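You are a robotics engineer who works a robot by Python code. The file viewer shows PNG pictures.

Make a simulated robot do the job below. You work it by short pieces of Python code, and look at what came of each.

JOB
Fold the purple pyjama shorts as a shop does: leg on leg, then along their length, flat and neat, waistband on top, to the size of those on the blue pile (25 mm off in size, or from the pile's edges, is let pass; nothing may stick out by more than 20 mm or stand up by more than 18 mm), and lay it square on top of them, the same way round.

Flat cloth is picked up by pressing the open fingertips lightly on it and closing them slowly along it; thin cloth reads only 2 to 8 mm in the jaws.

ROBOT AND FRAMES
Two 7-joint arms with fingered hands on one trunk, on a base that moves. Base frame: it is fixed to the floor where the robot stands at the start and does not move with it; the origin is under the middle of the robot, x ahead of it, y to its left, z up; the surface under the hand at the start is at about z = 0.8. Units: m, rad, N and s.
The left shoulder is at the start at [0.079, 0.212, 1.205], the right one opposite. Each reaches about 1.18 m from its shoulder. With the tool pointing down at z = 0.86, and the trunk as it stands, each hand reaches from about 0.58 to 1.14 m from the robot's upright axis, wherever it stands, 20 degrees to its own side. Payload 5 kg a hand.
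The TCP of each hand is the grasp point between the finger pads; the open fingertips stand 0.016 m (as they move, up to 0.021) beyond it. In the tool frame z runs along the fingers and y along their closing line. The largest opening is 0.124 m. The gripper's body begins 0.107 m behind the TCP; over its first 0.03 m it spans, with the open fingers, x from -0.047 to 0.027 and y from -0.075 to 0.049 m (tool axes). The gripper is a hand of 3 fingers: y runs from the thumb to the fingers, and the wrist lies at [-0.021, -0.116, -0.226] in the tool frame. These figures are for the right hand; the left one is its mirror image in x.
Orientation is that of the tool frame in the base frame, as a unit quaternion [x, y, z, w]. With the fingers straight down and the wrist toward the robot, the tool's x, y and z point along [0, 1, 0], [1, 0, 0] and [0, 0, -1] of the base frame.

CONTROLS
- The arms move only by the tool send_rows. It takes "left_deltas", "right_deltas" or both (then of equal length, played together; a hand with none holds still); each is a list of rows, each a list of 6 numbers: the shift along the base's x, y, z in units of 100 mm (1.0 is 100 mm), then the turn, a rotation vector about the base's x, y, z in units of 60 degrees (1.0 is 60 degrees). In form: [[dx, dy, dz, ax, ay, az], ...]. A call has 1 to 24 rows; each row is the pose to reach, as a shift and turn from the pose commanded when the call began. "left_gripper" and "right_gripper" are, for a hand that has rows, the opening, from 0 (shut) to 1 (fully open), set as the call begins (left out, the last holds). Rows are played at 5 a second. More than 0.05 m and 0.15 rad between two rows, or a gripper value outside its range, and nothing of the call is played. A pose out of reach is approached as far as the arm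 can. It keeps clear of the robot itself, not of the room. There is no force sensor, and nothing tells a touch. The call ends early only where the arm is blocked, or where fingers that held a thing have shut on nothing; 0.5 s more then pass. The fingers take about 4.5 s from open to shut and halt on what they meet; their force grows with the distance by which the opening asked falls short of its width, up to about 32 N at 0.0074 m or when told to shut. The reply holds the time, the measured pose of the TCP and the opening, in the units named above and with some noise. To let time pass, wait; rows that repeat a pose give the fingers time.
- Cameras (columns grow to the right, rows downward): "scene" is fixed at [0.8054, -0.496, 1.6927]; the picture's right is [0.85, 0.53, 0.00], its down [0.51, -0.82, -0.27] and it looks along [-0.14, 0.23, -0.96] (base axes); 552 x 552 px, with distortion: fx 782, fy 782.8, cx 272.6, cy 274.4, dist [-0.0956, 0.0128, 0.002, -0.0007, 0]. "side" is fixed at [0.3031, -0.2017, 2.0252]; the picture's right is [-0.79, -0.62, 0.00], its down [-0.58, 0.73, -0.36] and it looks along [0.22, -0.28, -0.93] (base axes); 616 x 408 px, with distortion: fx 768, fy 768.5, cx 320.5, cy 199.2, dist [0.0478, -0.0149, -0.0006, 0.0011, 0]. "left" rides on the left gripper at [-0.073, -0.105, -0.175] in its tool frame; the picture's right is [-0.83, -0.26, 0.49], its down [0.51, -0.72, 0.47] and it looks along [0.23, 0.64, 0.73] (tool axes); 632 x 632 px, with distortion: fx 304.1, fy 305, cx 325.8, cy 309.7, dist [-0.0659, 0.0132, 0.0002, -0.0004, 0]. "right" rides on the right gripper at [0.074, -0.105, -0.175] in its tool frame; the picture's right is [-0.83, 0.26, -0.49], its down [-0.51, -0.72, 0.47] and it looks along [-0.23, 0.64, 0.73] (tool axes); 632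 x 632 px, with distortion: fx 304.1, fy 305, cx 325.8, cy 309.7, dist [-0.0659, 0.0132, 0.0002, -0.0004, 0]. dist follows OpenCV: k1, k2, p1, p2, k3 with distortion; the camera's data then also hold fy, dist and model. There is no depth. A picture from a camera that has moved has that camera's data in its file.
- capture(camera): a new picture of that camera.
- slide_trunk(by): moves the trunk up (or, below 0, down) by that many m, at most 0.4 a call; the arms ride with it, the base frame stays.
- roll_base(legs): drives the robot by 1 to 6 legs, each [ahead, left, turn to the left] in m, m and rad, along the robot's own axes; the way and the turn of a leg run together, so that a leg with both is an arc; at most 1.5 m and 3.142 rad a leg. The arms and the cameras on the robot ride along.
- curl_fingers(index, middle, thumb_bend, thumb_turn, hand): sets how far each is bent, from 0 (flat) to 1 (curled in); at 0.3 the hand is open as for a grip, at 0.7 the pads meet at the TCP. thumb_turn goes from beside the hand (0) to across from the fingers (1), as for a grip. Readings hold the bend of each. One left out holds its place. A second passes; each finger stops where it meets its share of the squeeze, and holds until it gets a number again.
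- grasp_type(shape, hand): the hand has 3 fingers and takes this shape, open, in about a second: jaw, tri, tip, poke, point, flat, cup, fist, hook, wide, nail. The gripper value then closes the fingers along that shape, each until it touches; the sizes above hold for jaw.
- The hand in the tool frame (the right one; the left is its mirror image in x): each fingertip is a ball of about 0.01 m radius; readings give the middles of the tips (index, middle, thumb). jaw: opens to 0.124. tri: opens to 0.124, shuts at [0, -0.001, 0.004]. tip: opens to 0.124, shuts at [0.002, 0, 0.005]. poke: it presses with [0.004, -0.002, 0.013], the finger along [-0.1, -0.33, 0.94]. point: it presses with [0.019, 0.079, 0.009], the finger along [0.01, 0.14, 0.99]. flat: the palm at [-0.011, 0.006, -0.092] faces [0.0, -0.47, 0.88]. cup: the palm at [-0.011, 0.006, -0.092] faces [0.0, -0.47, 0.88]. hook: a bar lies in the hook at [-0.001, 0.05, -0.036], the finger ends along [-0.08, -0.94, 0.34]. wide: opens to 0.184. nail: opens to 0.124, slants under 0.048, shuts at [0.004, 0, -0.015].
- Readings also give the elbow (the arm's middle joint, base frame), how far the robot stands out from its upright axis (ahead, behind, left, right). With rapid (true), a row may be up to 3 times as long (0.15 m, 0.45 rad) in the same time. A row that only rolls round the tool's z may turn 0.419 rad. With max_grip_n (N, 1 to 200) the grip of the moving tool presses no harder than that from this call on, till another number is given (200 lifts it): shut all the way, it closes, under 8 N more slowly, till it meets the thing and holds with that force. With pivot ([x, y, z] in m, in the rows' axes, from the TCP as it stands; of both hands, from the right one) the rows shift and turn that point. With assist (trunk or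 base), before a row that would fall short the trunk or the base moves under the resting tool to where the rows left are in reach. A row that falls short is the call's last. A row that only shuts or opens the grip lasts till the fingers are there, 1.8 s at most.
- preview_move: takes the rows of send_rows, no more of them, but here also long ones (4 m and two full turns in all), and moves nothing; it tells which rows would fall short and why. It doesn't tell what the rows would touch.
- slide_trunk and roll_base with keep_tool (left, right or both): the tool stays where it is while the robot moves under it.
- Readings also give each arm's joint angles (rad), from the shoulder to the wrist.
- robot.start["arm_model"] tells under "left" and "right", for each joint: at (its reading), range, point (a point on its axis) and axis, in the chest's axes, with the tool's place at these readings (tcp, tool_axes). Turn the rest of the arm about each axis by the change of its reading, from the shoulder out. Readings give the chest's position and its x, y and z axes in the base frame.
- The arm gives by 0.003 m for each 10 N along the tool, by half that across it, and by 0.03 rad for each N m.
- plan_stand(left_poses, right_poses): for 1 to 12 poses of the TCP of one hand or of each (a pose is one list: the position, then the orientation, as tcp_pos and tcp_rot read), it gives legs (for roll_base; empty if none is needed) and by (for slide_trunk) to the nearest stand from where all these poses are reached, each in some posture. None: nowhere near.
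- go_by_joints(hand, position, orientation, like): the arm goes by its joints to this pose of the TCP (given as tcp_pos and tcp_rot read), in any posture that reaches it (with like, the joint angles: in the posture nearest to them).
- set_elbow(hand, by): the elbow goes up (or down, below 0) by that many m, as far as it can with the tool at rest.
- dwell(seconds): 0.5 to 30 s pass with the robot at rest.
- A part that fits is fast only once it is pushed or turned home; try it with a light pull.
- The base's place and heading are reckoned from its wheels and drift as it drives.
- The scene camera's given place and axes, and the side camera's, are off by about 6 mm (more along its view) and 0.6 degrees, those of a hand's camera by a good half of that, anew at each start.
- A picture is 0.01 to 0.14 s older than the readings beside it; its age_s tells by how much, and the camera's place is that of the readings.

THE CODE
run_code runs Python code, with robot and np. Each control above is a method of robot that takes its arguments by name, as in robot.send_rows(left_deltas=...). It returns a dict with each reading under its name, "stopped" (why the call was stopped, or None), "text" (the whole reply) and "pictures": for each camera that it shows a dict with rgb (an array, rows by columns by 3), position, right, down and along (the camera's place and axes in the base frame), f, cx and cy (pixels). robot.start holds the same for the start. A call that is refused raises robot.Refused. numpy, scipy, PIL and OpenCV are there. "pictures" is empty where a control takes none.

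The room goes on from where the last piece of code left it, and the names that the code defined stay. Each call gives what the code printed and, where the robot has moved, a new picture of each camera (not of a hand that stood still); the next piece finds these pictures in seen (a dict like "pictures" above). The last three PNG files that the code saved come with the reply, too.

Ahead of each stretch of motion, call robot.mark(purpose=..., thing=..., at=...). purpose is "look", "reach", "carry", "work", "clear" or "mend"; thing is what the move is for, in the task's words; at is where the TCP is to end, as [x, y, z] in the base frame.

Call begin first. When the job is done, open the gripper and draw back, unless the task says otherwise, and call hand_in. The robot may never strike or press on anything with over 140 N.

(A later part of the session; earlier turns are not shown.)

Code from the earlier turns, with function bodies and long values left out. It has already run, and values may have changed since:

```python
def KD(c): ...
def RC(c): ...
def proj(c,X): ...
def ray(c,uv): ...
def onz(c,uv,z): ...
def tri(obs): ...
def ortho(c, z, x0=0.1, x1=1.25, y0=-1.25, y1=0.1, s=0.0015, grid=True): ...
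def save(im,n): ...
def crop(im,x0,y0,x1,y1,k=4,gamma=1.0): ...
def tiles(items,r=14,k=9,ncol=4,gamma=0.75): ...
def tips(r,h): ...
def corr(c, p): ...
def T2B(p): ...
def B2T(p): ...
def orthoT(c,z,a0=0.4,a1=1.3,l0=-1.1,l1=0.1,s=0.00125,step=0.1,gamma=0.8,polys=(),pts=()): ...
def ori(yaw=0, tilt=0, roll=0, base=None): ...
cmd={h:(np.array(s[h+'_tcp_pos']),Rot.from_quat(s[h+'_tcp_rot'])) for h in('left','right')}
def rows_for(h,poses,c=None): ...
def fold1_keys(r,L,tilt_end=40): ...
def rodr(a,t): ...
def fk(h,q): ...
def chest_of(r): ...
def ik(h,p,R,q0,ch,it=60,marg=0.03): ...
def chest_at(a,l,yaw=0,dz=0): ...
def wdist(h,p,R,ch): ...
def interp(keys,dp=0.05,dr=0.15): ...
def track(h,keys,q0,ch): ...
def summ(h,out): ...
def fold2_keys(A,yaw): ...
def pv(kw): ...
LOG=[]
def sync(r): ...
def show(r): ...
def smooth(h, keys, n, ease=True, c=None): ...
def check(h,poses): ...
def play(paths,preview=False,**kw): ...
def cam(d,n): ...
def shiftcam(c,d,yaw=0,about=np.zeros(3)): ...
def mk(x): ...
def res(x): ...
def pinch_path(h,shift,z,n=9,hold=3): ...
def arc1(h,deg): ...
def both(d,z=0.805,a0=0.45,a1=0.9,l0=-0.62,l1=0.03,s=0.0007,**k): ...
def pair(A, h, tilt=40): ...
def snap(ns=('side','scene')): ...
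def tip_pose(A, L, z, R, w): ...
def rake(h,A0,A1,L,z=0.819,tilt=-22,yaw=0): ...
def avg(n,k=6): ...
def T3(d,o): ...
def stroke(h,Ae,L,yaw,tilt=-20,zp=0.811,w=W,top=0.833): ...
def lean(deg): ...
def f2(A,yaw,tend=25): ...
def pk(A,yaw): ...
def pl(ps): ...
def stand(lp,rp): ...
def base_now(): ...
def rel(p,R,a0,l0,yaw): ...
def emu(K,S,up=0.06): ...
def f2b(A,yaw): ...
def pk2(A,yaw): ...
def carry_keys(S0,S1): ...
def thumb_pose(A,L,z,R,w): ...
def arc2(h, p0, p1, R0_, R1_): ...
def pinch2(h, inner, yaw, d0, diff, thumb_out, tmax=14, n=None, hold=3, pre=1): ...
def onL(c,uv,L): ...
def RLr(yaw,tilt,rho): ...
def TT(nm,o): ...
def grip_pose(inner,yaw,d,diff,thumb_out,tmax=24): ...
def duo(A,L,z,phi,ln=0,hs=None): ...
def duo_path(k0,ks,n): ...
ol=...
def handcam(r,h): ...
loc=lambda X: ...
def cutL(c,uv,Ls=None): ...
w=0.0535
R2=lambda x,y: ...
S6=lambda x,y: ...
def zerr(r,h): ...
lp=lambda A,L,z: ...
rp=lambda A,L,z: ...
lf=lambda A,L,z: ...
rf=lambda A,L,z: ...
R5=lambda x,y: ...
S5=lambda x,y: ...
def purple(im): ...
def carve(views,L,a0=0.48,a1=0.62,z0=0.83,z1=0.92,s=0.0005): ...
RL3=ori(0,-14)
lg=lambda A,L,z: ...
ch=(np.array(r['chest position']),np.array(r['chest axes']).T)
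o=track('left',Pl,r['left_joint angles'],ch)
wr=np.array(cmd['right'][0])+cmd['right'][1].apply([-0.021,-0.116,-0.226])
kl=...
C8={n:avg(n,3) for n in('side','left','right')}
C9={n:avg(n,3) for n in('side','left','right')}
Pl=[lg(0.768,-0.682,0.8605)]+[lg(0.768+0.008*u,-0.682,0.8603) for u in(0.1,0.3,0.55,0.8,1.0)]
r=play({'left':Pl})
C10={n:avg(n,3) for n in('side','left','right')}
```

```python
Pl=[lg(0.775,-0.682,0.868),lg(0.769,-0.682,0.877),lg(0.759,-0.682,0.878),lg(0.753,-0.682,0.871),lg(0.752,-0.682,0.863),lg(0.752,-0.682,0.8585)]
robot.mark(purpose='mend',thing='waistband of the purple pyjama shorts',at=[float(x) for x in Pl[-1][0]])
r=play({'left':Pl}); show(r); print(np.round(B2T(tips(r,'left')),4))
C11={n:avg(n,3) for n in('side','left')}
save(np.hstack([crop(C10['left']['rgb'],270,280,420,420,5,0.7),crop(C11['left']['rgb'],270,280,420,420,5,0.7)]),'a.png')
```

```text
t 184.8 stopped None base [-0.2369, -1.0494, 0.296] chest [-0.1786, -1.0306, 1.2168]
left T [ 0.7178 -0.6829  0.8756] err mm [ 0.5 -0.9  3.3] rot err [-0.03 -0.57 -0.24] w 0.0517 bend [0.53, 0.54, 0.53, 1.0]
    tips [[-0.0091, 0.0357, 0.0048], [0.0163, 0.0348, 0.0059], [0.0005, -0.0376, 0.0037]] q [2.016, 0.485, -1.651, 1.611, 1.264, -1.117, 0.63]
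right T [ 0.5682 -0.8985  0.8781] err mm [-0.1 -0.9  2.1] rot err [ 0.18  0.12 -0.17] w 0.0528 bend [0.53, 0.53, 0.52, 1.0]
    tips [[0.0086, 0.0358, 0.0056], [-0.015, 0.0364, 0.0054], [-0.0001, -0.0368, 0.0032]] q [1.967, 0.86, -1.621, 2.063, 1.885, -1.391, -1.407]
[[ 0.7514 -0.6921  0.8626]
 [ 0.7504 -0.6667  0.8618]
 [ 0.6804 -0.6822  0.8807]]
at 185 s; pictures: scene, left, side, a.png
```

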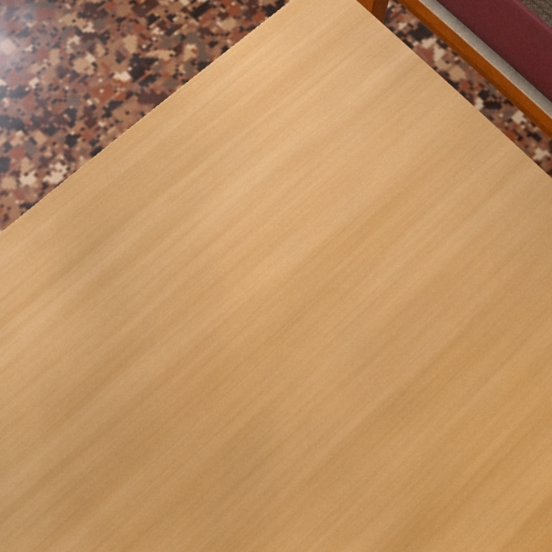

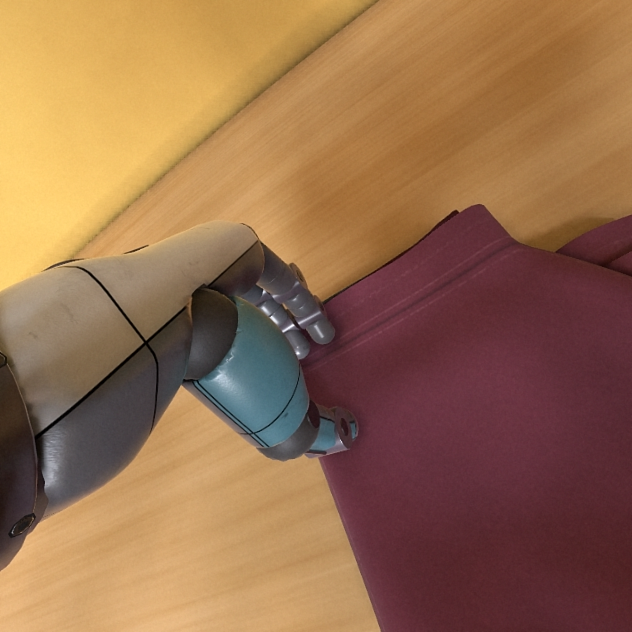

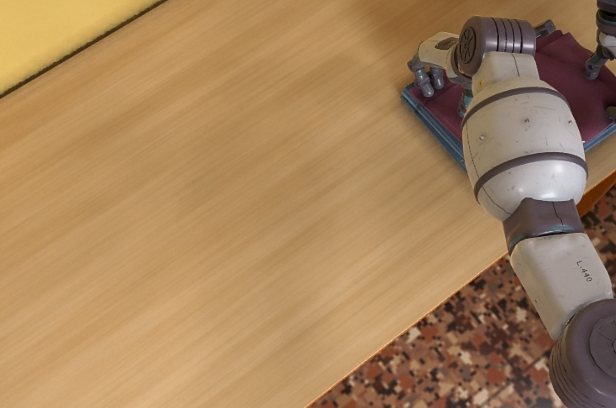

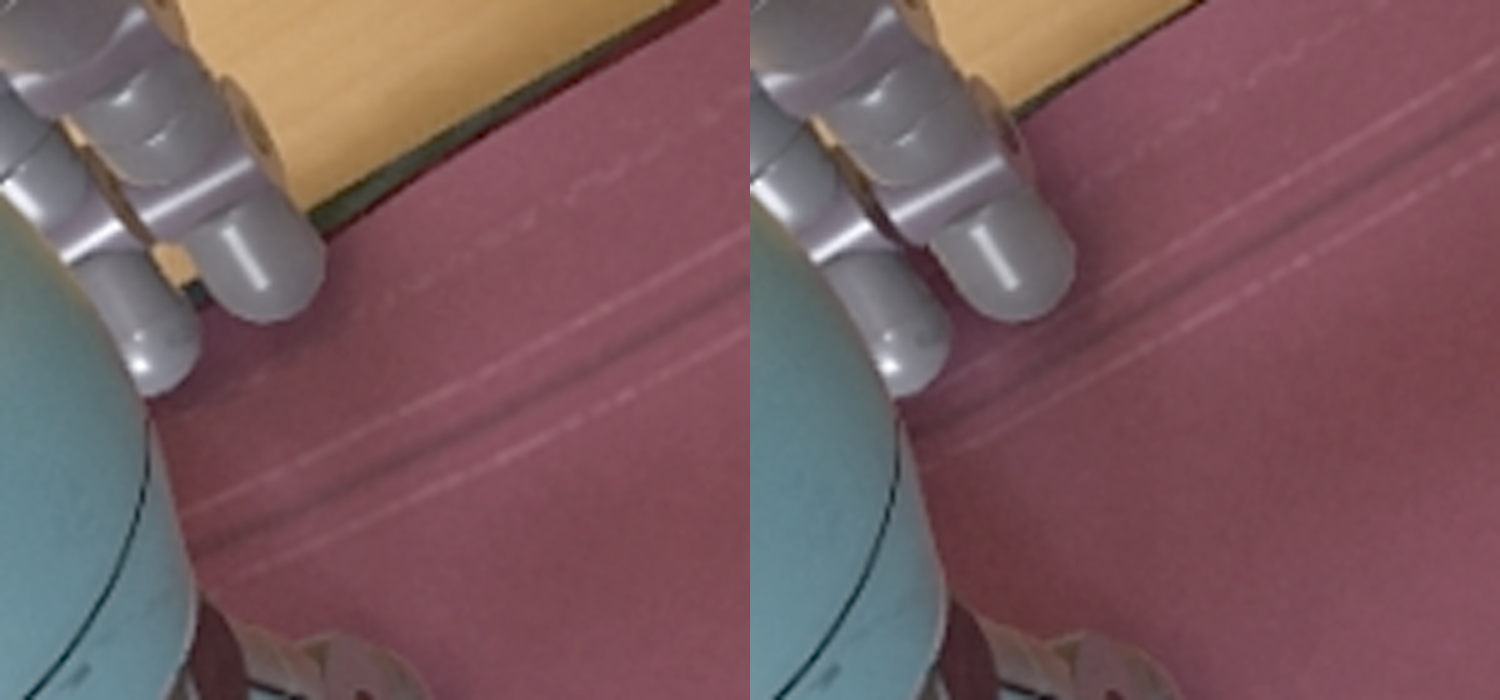

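```python
Pl=[lg(0.752+0.015*u,-0.682,0.8597-0.0008*u) for u in(0.06,0.2,0.4,0.6,0.8,0.94,1.0)]
robot.mark(purpose='mend',thing='waistband of the purple pyjama shorts',at=[float(x) for x in Pl[-1][0]])
r=play({'left':Pl}); show(r); print(np.round(B2T(tips(r,'left')),4))
C12={n:avg(n,3) for n in('side','left','right')}
save(np.hstack([orthoT(cam(C11,'left'),0.857,0.64,0.82,-0.88,-0.6,0.0004,0.02,0.7,polys=[ol]),orthoT(cam(C12,'left'),0.857,0.64,0.82,-0.88,-0.6,0.0004,0.02,0.7,polys=[ol])]),'a.png')
save(np.hstack([crop(C11['side']['rgb'],390,10,616,220,3.5,0.7),crop(C12['side']['rgb'],390,10,616,220,3.5,0.7)]),'c.png')
save(np.hstack([crop(C9['right']['rgb'],130,300,600,632,1.7,0.6),crop(C12['right']['rgb'],130,300,600,632,1.7,0.6)]),'b.png')
```

```text
t 186.6 stopped None base [-0.2369, -1.0494, 0.296] chest [-0.1785, -1.0304, 1.2168]
left T [ 0.7319 -0.6828  0.8744] err mm [-0.5 -0.8  1.7] rot err [-0.04 -0.4  -0.17] w 0.0524 bend [0.53, 0.53, 0.54, 1.0]
    tips [[-0.0091, 0.0357, 0.0048], [0.0146, 0.0362, 0.0045], [0.0005, -0.0376, 0.0037]] q [2.011, 0.459, -1.644, 1.566, 1.274, -1.117, 0.607]
right T [ 0.5683 -0.8983  0.8781] err mm [-0.  -0.7  2.1] rot err [ 0.2  -0.05 -0.1 ] w 0.0528 bend [0.53, 0.53, 0.52, 1.0]
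    tips [[0.0089, 0.0367, 0.0053], [-0.015, 0.0364, 0.0054], [-0.0001, -0.0368, 0.0032]] q [1.967, 0.86, -1.621, 2.063, 1.885, -1.391, -1.407]
[[ 0.7654 -0.692   0.8613]
 [ 0.7661 -0.6683  0.8615]
 [ 0.6945 -0.6822  0.8796]]
at 187 s; pictures: scene, left, side, a.png, c.png, b.png
```

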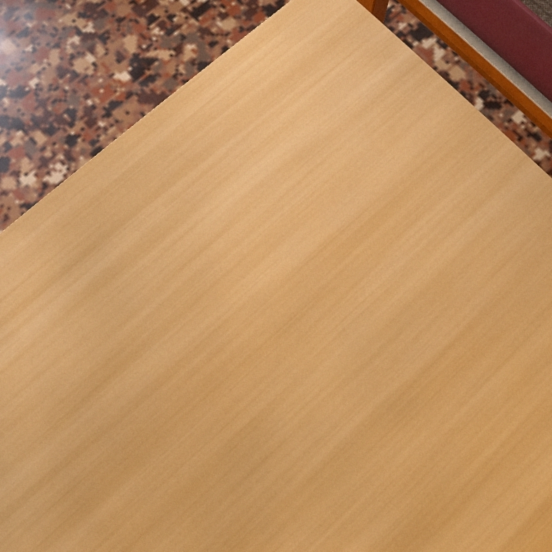

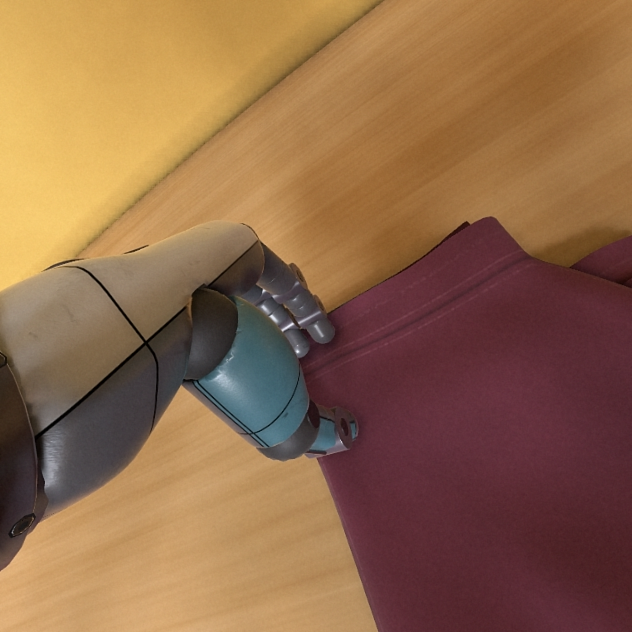

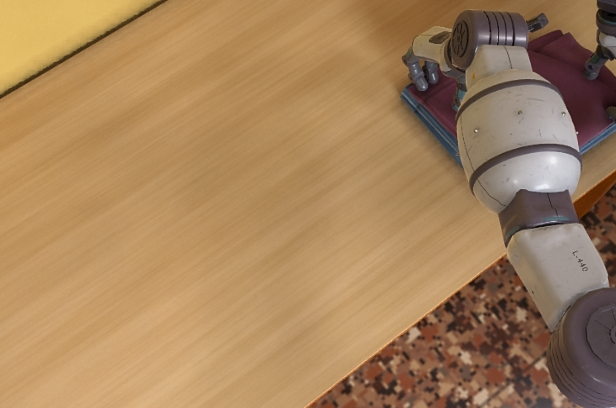

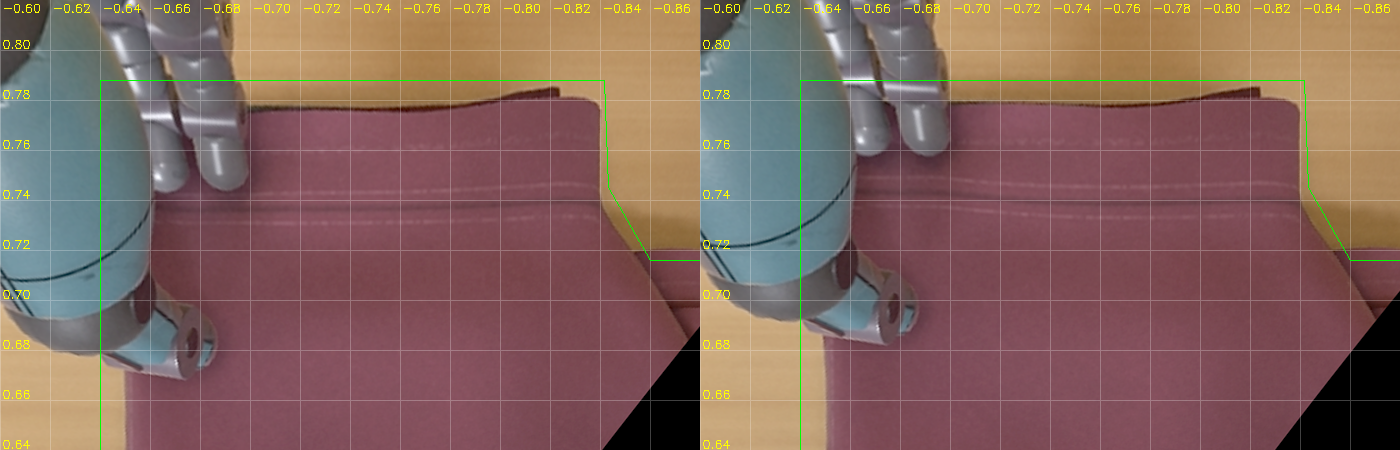

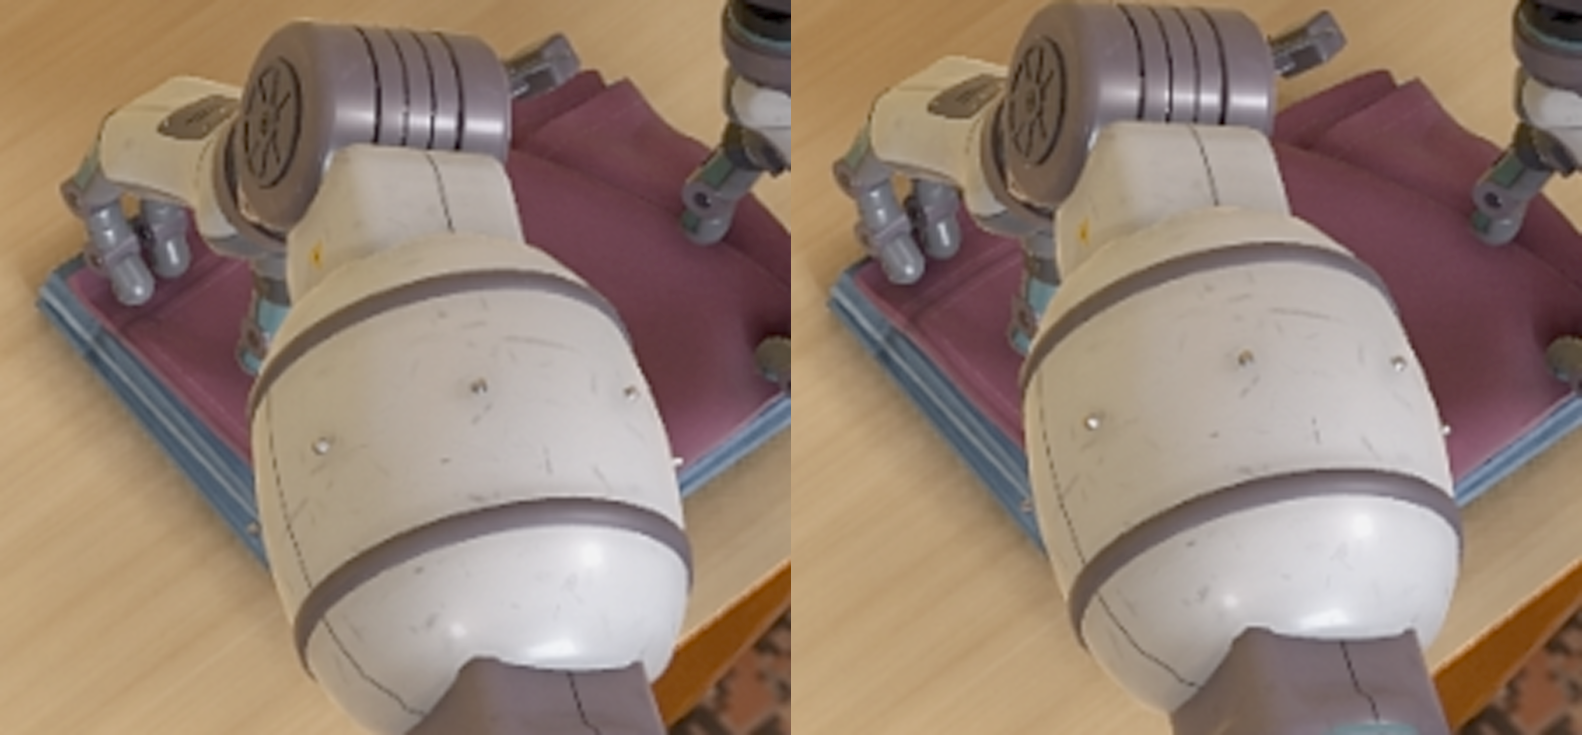

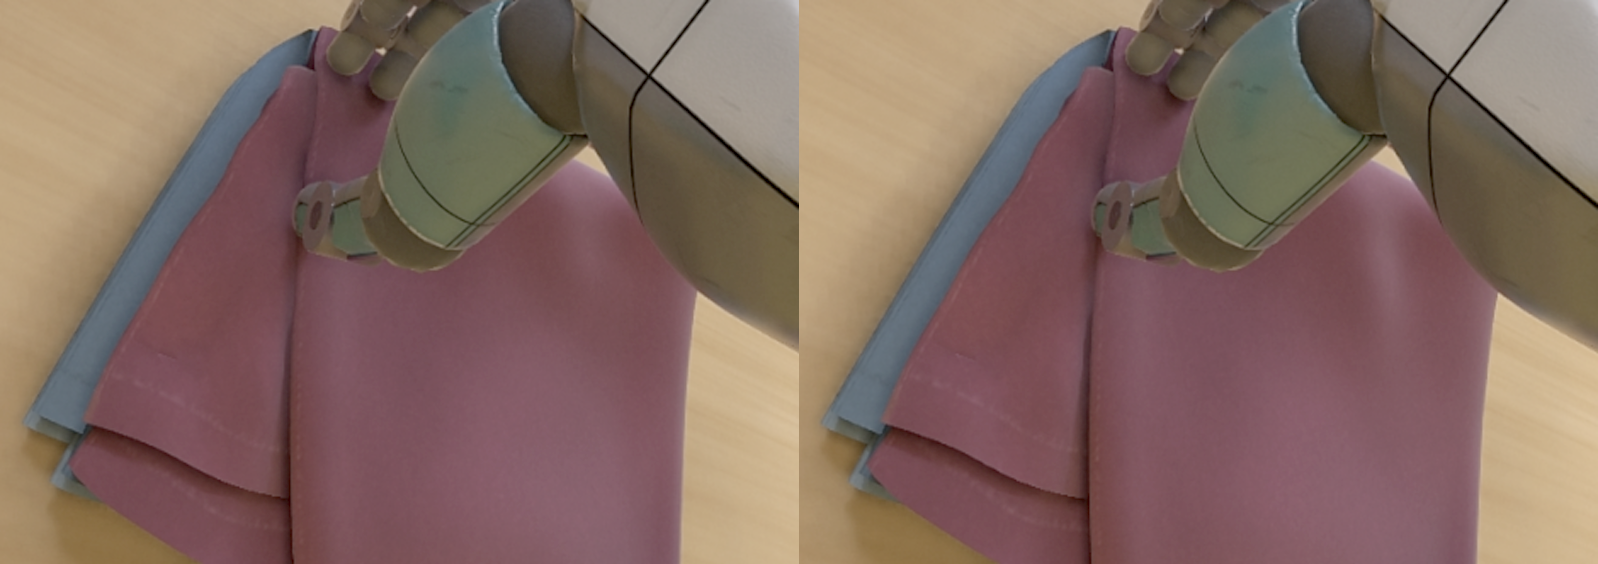

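```python
Pl=[lg(0.767+0.011*u,-0.682,0.8572-0.0008*u) for u in(0.0,0.2,0.45,0.7,0.9,1.0)]
robot.mark(purpose='mend',thing='waistband of the purple pyjama shorts',at=[float(x) for x in Pl[-1][0]])
r=play({'left':Pl}); show(r); print(np.round(B2T(tips(r,'left')),4))
C13={n:avg(n,3) for n in('side','left','right')}
save(np.hstack([orthoT(cam(C12,'left'),0.857,0.64,0.82,-0.88,-0.6,0.0004,0.02,0.7,polys=[ol]),orthoT(cam(C13,'left'),0.857,0.64,0.82,-0.88,-0.6,0.0004,0.02,0.7,polys=[ol])]),'a.png')
save(np.hstack([crop(C12['side']['rgb'],390,10,616,220,3.5,0.7),crop(C13['side']['rgb'],390,10,616,220,3.5,0.7)]),'c.png')
save(np.hstack([crop(C12['right']['rgb'],130,300,600,632,1.7,0.6),crop(C13['right']['rgb'],130,300,600,632,1.7,0.6)]),'b.png')
```

```text
t 188.4 stopped None base [-0.2369, -1.0494, 0.296] chest [-0.1787, -1.0305, 1.2159]
left T [ 0.7425 -0.682   0.8725] err mm [-0.9  0.   2.3] rot err [ 0.11 -0.37 -0.19] w 0.0509 bend [0.54, 0.53, 0.54, 1.0]
    tips [[-0.009, 0.0354, 0.0048], [0.0144, 0.0348, 0.0054], [0.0005, -0.0376, 0.0037]] q [2.019, 0.436, -1.656, 1.527, 1.288, -1.107, 0.592]
right T [ 0.568  -0.8985  0.8783] err mm [-0.3 -0.8  2.3] rot err [ 0.2  -0.05 -0.1 ] w 0.0524 bend [0.53, 0.53, 0.52, 1.0]
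    tips [[0.0092, 0.0348, 0.0053], [-0.0164, 0.0346, 0.0055], [-0.0001, -0.0368, 0.0032]] q [1.969, 0.862, -1.62, 2.063, 1.887, -1.393, -1.407]
[[ 0.7757 -0.691   0.8595]
 [ 0.7751 -0.6676  0.8591]
 [ 0.7051 -0.6813  0.8778]]
at 189 s; pictures: scene, left, side, a.png, c.png, b.png
```

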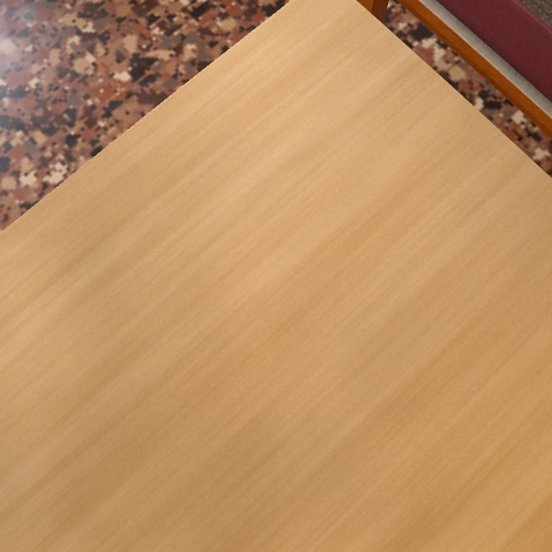

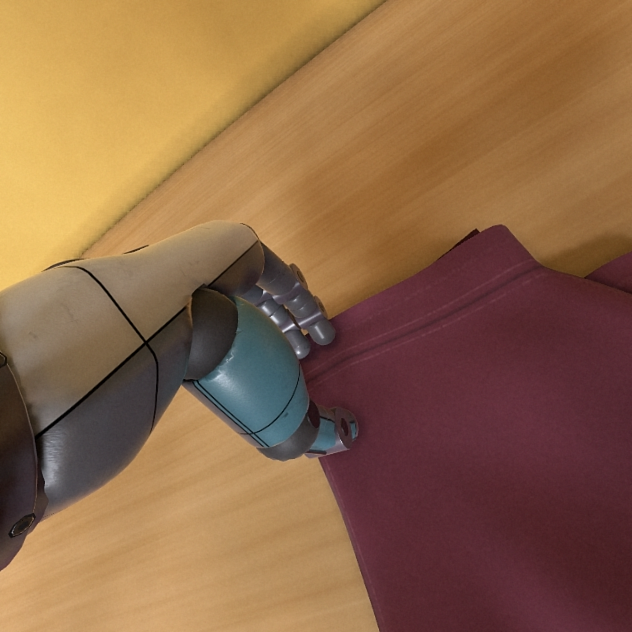

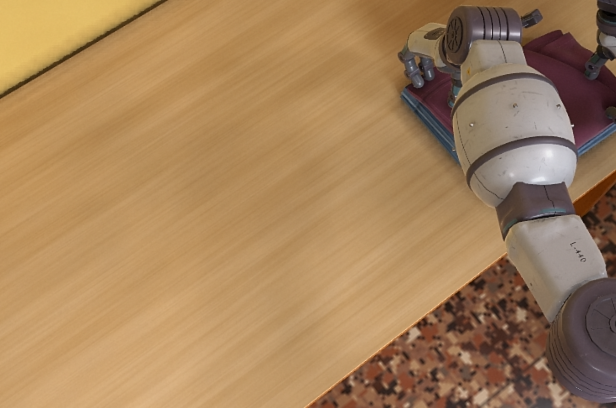

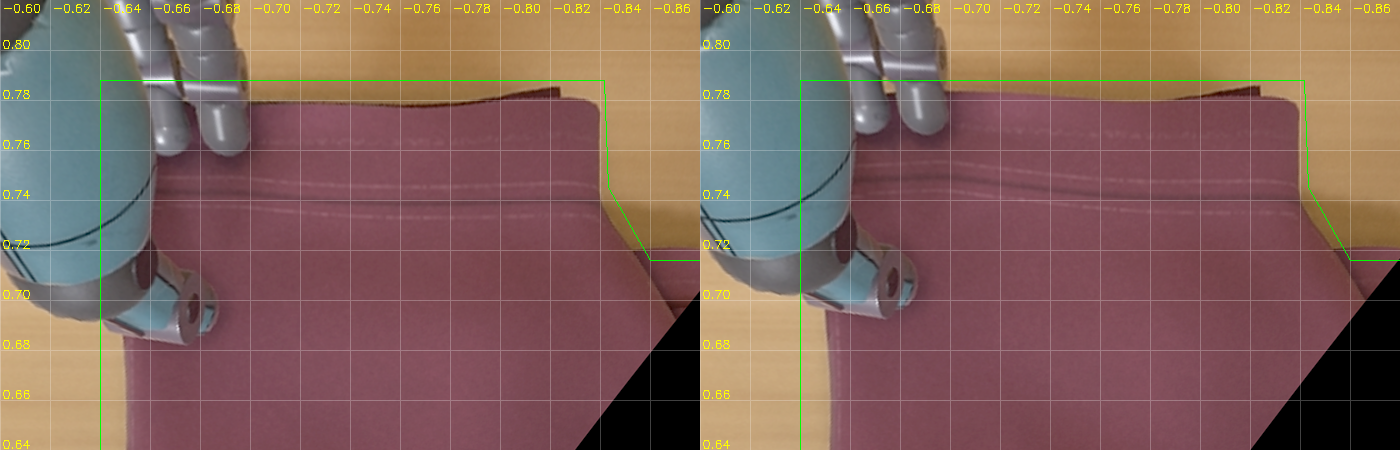

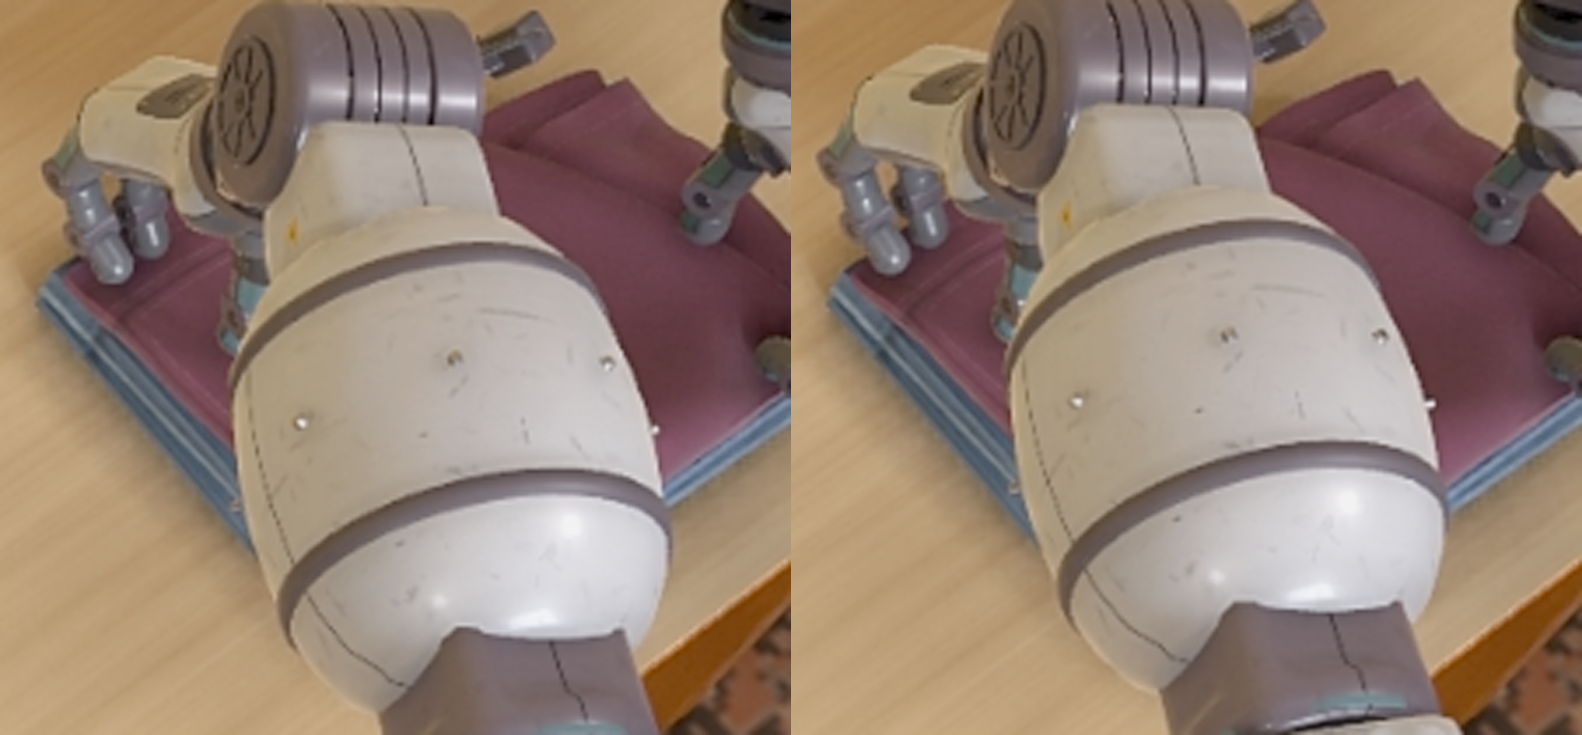

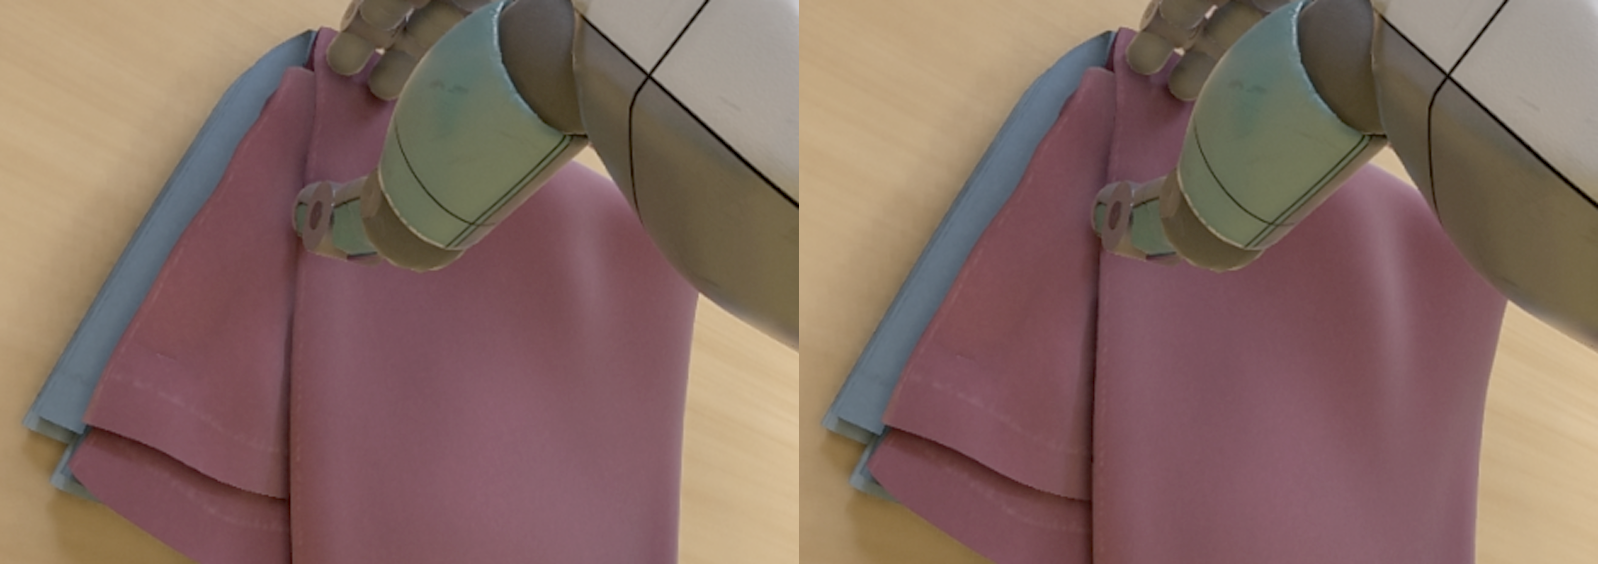

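```python
kl=[lg(0.778,-0.682,0.884),(T2B([0.70,-0.685,0.92]),ori(0,-13)),(T2B([0.57,-0.705,0.93]),ori(-0.6,-10)),lf(0.535,-0.72,0.912)]
Pl=smooth('left',kl,14)
Pr=[cmd['right']]*7+smooth('right',[rf(0.533,-0.896,0.885),rf(0.533,-0.877,0.903),rf(0.533,-0.856,0.903)],7)
P={'left':Pl,'right':Pr}
play(P,True)
robot.mark(purpose='reach',thing='cross fold of the purple pyjama shorts',at=[float(x) for x in Pl[-1][0]])
r=play(P); show(r)
C14={n:avg(n,5) for n in('side','left','right')}
save(crop(C14['left']['rgb'],132,100,632,520,2.6,0.7),'a.png')
cs=cam(C14,'side')
save(np.hstack([orthoT(cs,0.86,0.47,0.83,-0.98,-0.60,0.0005,0.02,0.65,polys=[ol]),orthoT(cam(C14,'right'),0.86,0.47,0.83,-0.98,-0.60,0.0005,0.02,0.65,polys=[ol])]),'b.png')
save(crop(C14['side']['rgb'],390,10,616,220,5,0.7),'c.png')
```

```text
{'left': array([0.029, 0.01 ]), 'right': array([0.016, 0.   ])} every row is in reach
t 191.9 stopped None base [-0.2369, -1.0494, 0.296] chest [-0.1771, -1.0304, 1.2149]
left T [ 0.4996 -0.7194  0.9233] err mm [0.3 0.  0.6] rot err [ 0.16  0.19 -0.02] w 0.0521 bend [0.53, 0.53, 0.53, 1.0]
    tips [[-0.009, 0.0361, 0.0056], [0.0168, 0.0349, 0.0054], [0.0005, -0.0376, 0.0037]] q [2.077, 0.855, -1.66, 2.285, 1.112, -1.196, 0.937]
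right T [ 0.5693 -0.8575  0.9151] err mm [ 1.  -0.8  0.1] rot err [-0.03 -0.15 -0.19] w 0.0524 bend [0.53, 0.53, 0.52, 1.0]
    tips [[0.0091, 0.0355, 0.0048], [-0.0163, 0.0357, 0.0044], [-0.0001, -0.0368, 0.0032]] q [2.023, 0.777, -1.592, 2.005, 1.941, -1.426, -1.367]
at 192 s; pictures: scene, right, left, side, a.png, b.png, c.png
```

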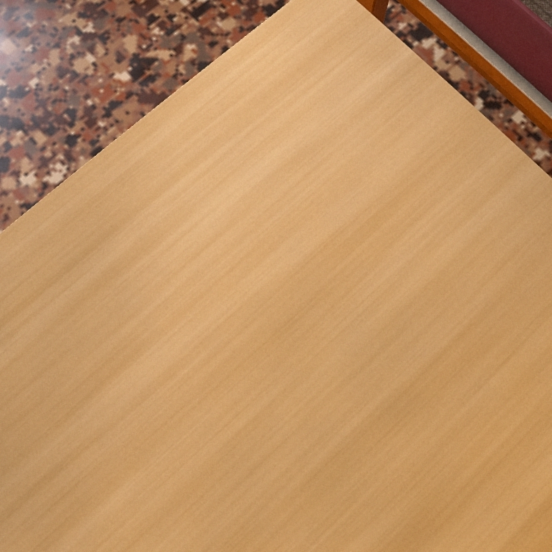

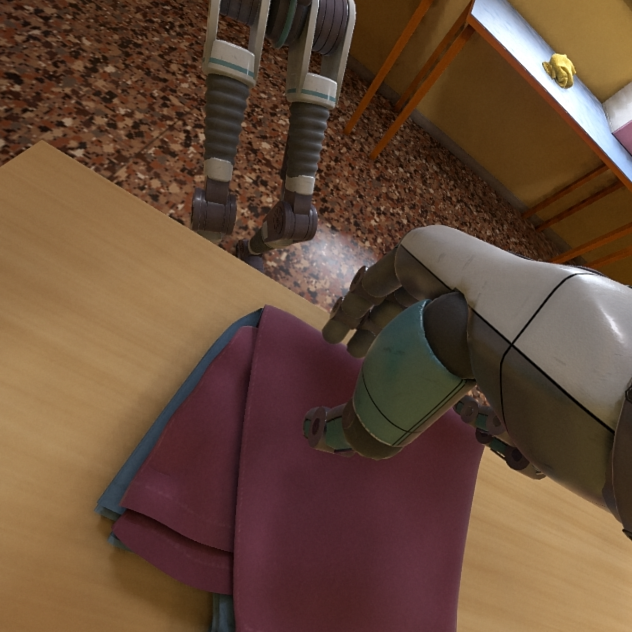

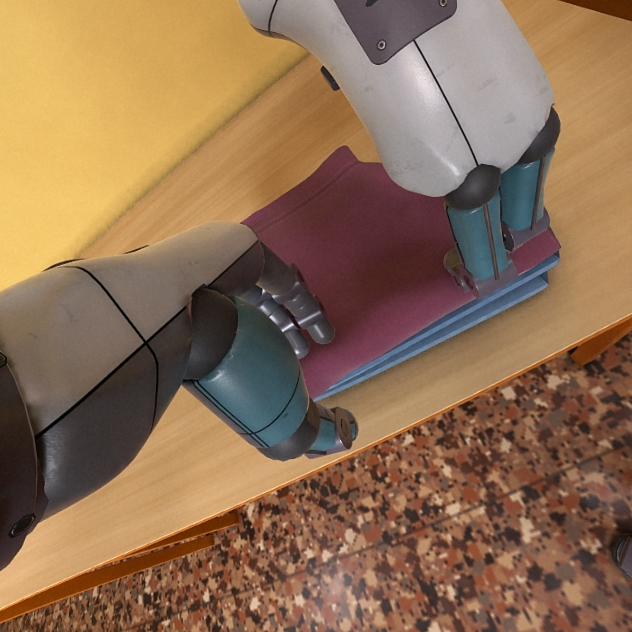

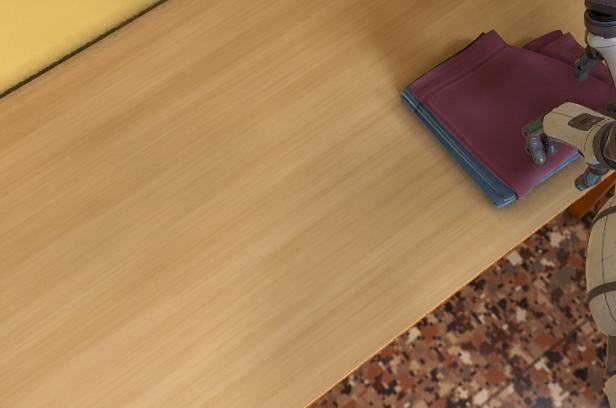

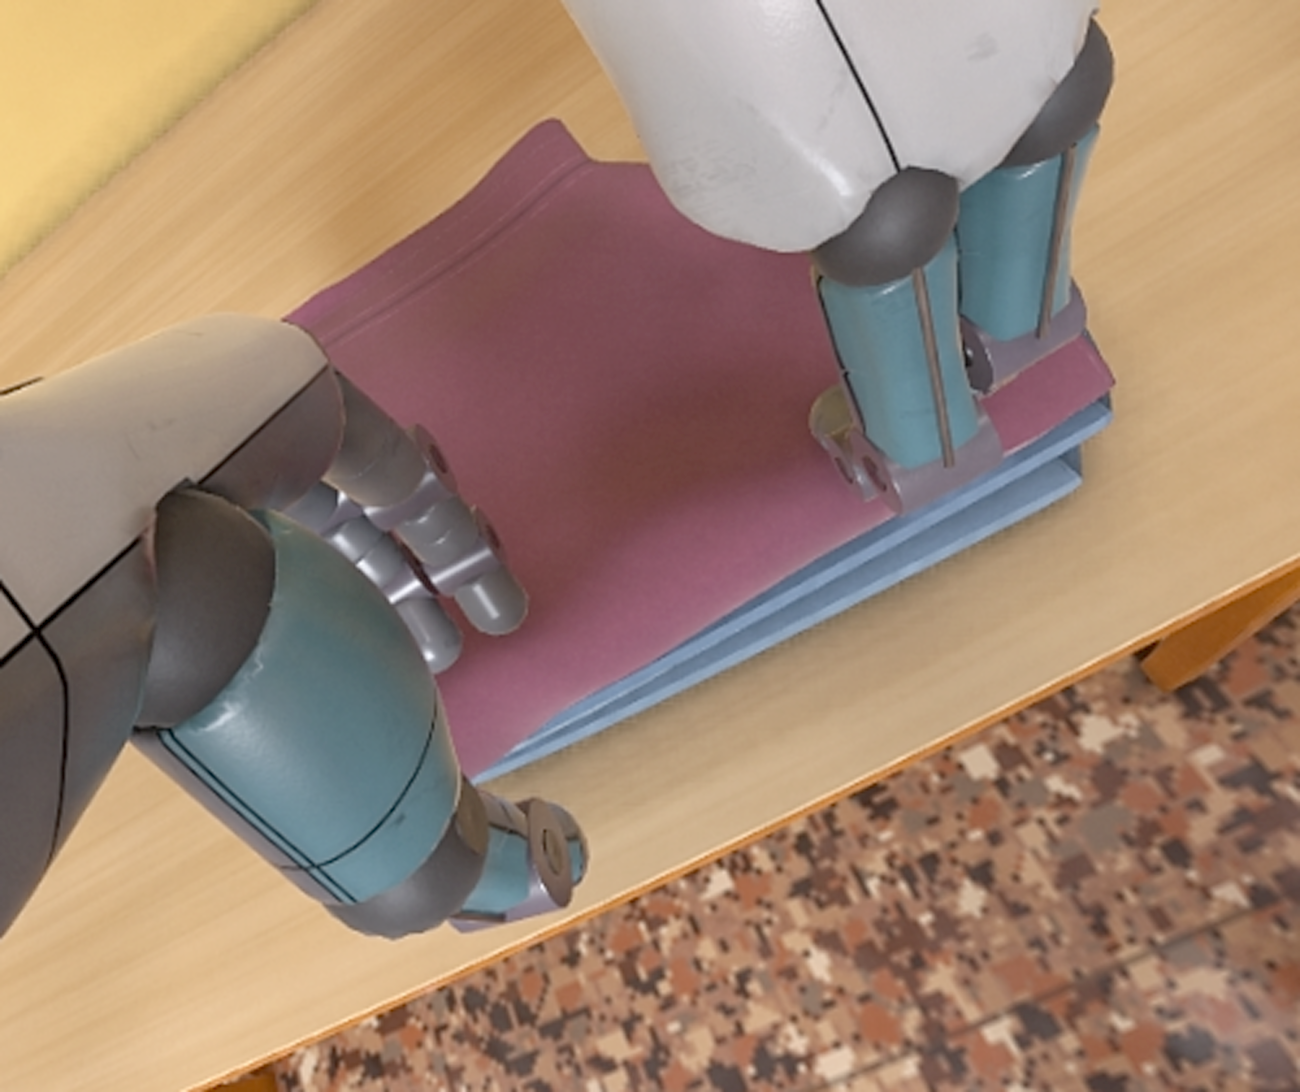

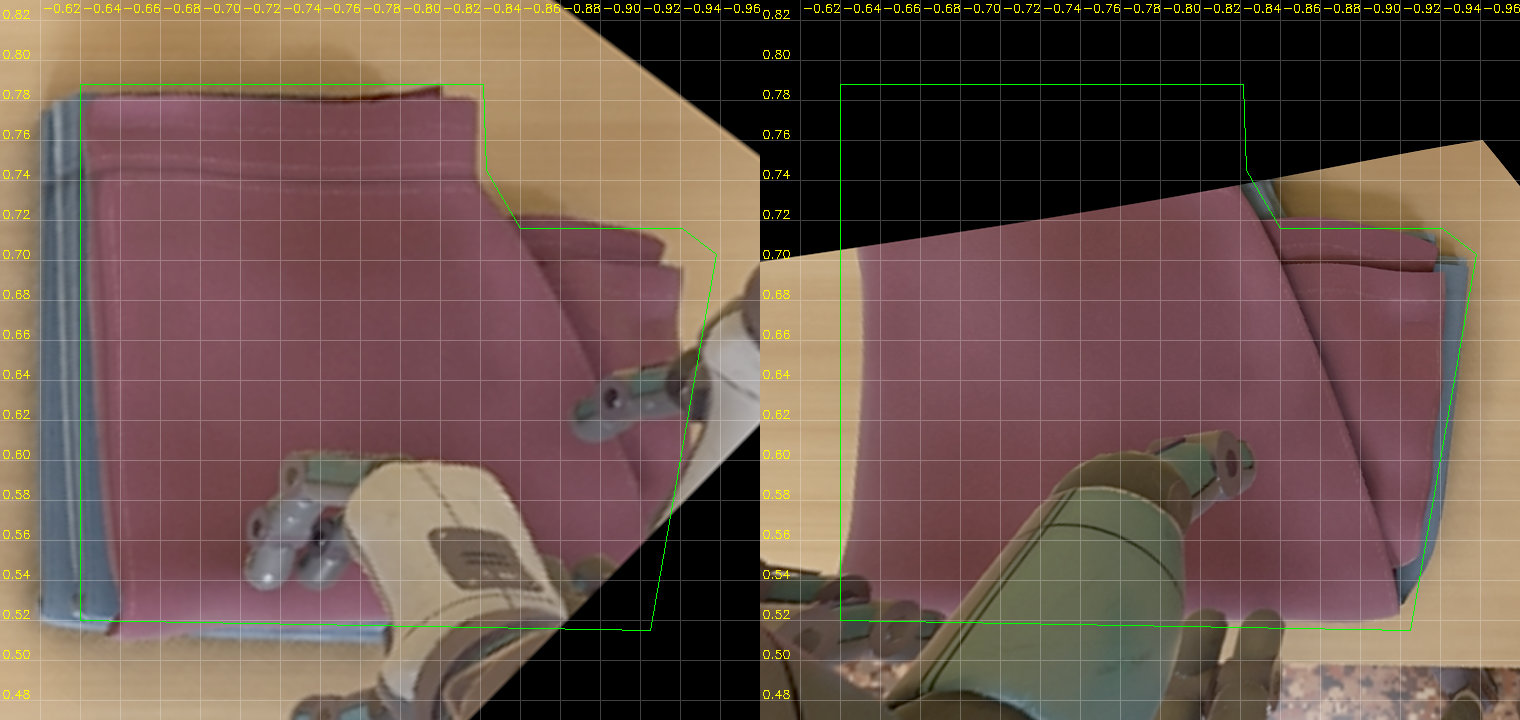

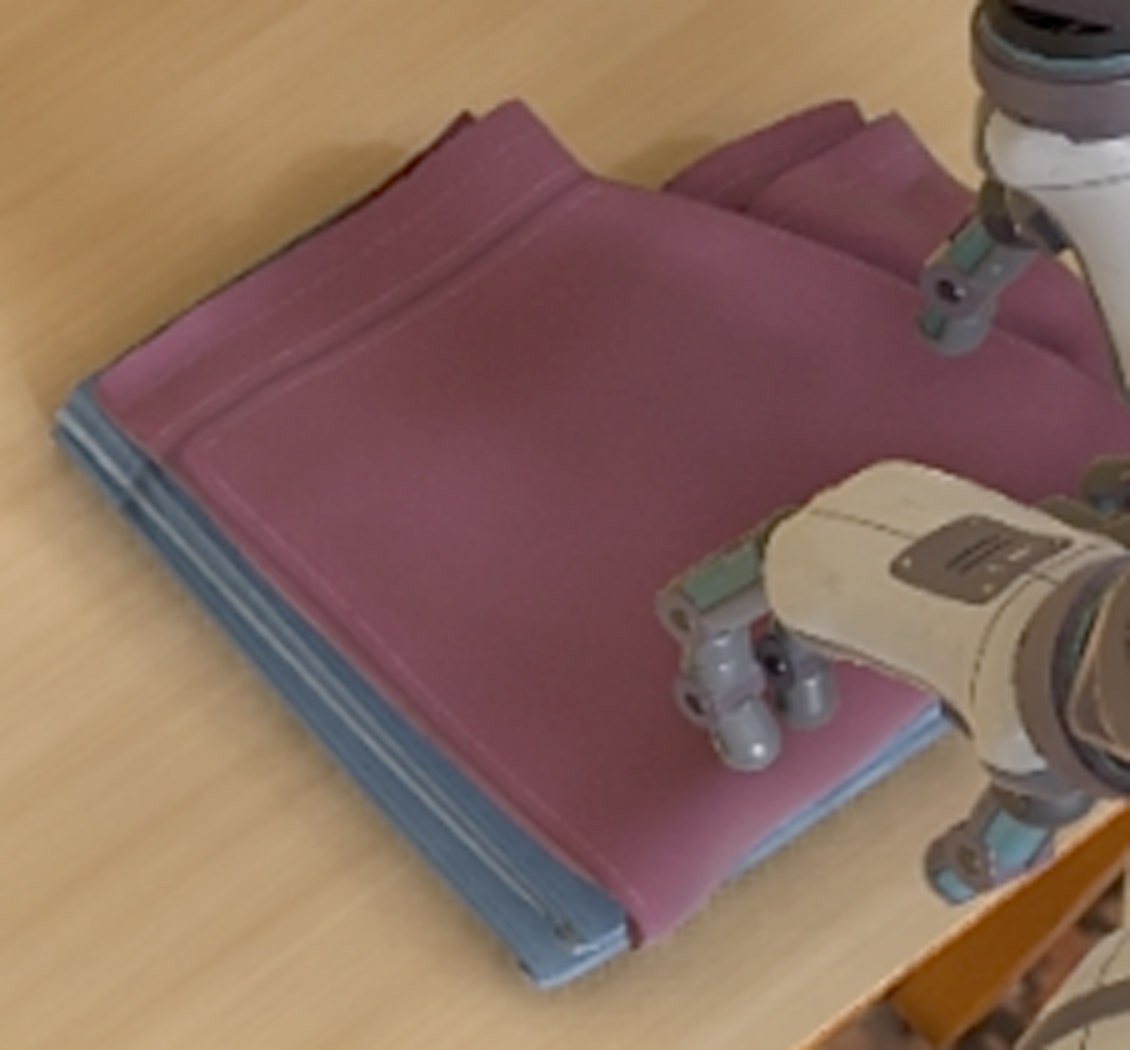

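```python
def dab(f,A,L,zp,pre=None):
    return [f(A,L,0.889),f(A,L,0.877),f(A,L,0.868),f(A,L,zp),f(A,L,zp)]
def hop(f,A0,L0,A1,L1):
    return [f(A0,L0,0.876),f(A0+(A1-A0)*.15,L0+(L1-L0)*.15,0.893),f((A0+A1)/2,(L0+L1)/2,0.901),f(A0+(A1-A0)*.88,L0+(L1-L0)*.88,0.899)]
Pl=[lf(0.531,-0.721,0.904)]+dab(lf,0.531,-0.721,0.8635)+hop(lf,0.531,-0.721,0.530,-0.680)+dab(lf,0.530,-0.680,0.8635)
Pr=[rf(0.532,-0.855,0.898)]+dab(rf,0.531,-0.855,0.8635)+hop(rf,0.531,-0.855,0.530,-0.813)+dab(rf,0.530,-0.813,0.8635)
P={'left':Pl,'right':Pr}
play(P,True)
robot.mark(purpose='work',thing='cross fold of the purple pyjama shorts',at=[float(x) for x in Pl[-1][0]])
r=play(P); show(r)
for h in('left','right'): print(h,np.round(B2T(tips(r,h)),4))
C15={n:avg(n,4) for n in('side','left','right')}
save(crop(C15['left']['rgb'],132,100,632,520,2.6,0.7),'a.png')
cs=cam(C15,'side')
save(np.hstack([orthoT(cs,0.86,0.47,0.83,-0.98,-0.60,0.0005,0.02,0.65,polys=[ol]),orthoT(cam(C15,'right'),0.86,0.47,0.83,-0.98,-0.60,0.0005,0.02,0.65,polys=[ol])]),'b.png')
save(crop(C15['side']['rgb'],390,10,616,220,5,0.7),'c.png')
```

```text
{'left': array([0.018, 0.   ]), 'right': array([0.018, 0.   ])} every row is in reach
t 195.4 stopped None base [-0.2369, -1.0494, 0.296] chest [-0.1788, -1.0309, 1.2165]
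left T [ 0.4944 -0.6801  0.8761] err mm [ 0.1 -0.8  1.9] rot err [ 0.06 -0.31 -0.01] w 0.0513 bend [0.54, 0.54, 0.53, 1.0]
    tips [[-0.0087, 0.0352, 0.0056], [0.0156, 0.0349, 0.0052], [0.0005, -0.0376, 0.0037]] q [2.005, 0.922, -1.703, 2.241, 1.038, -1.103, 0.859]
right T [ 0.5641 -0.8144  0.8779] err mm [-1.2 -0.8  2.4] rot err [ 0.09  0.18 -0.11] w 0.0536 bend [0.54, 0.54, 0.52, 1.0]
    tips [[0.0082, 0.0351, 0.0039], [-0.0153, 0.0348, 0.0042], [-0.0001, -0.0368, 0.0032]] q [1.965, 0.681, -1.607, 1.915, 1.894, -1.391, -1.374]
left [[ 0.5282 -0.6894  0.8652]
 [ 0.5284 -0.6651  0.8657]
 [ 0.4567 -0.679   0.8781]]
right [[ 0.5302 -0.8219  0.8675]
 [ 0.531  -0.7985  0.8673]
 [ 0.6008 -0.815   0.8817]]
at 195 s; pictures: scene, right, left, side, a.png, b.png, c.png
```

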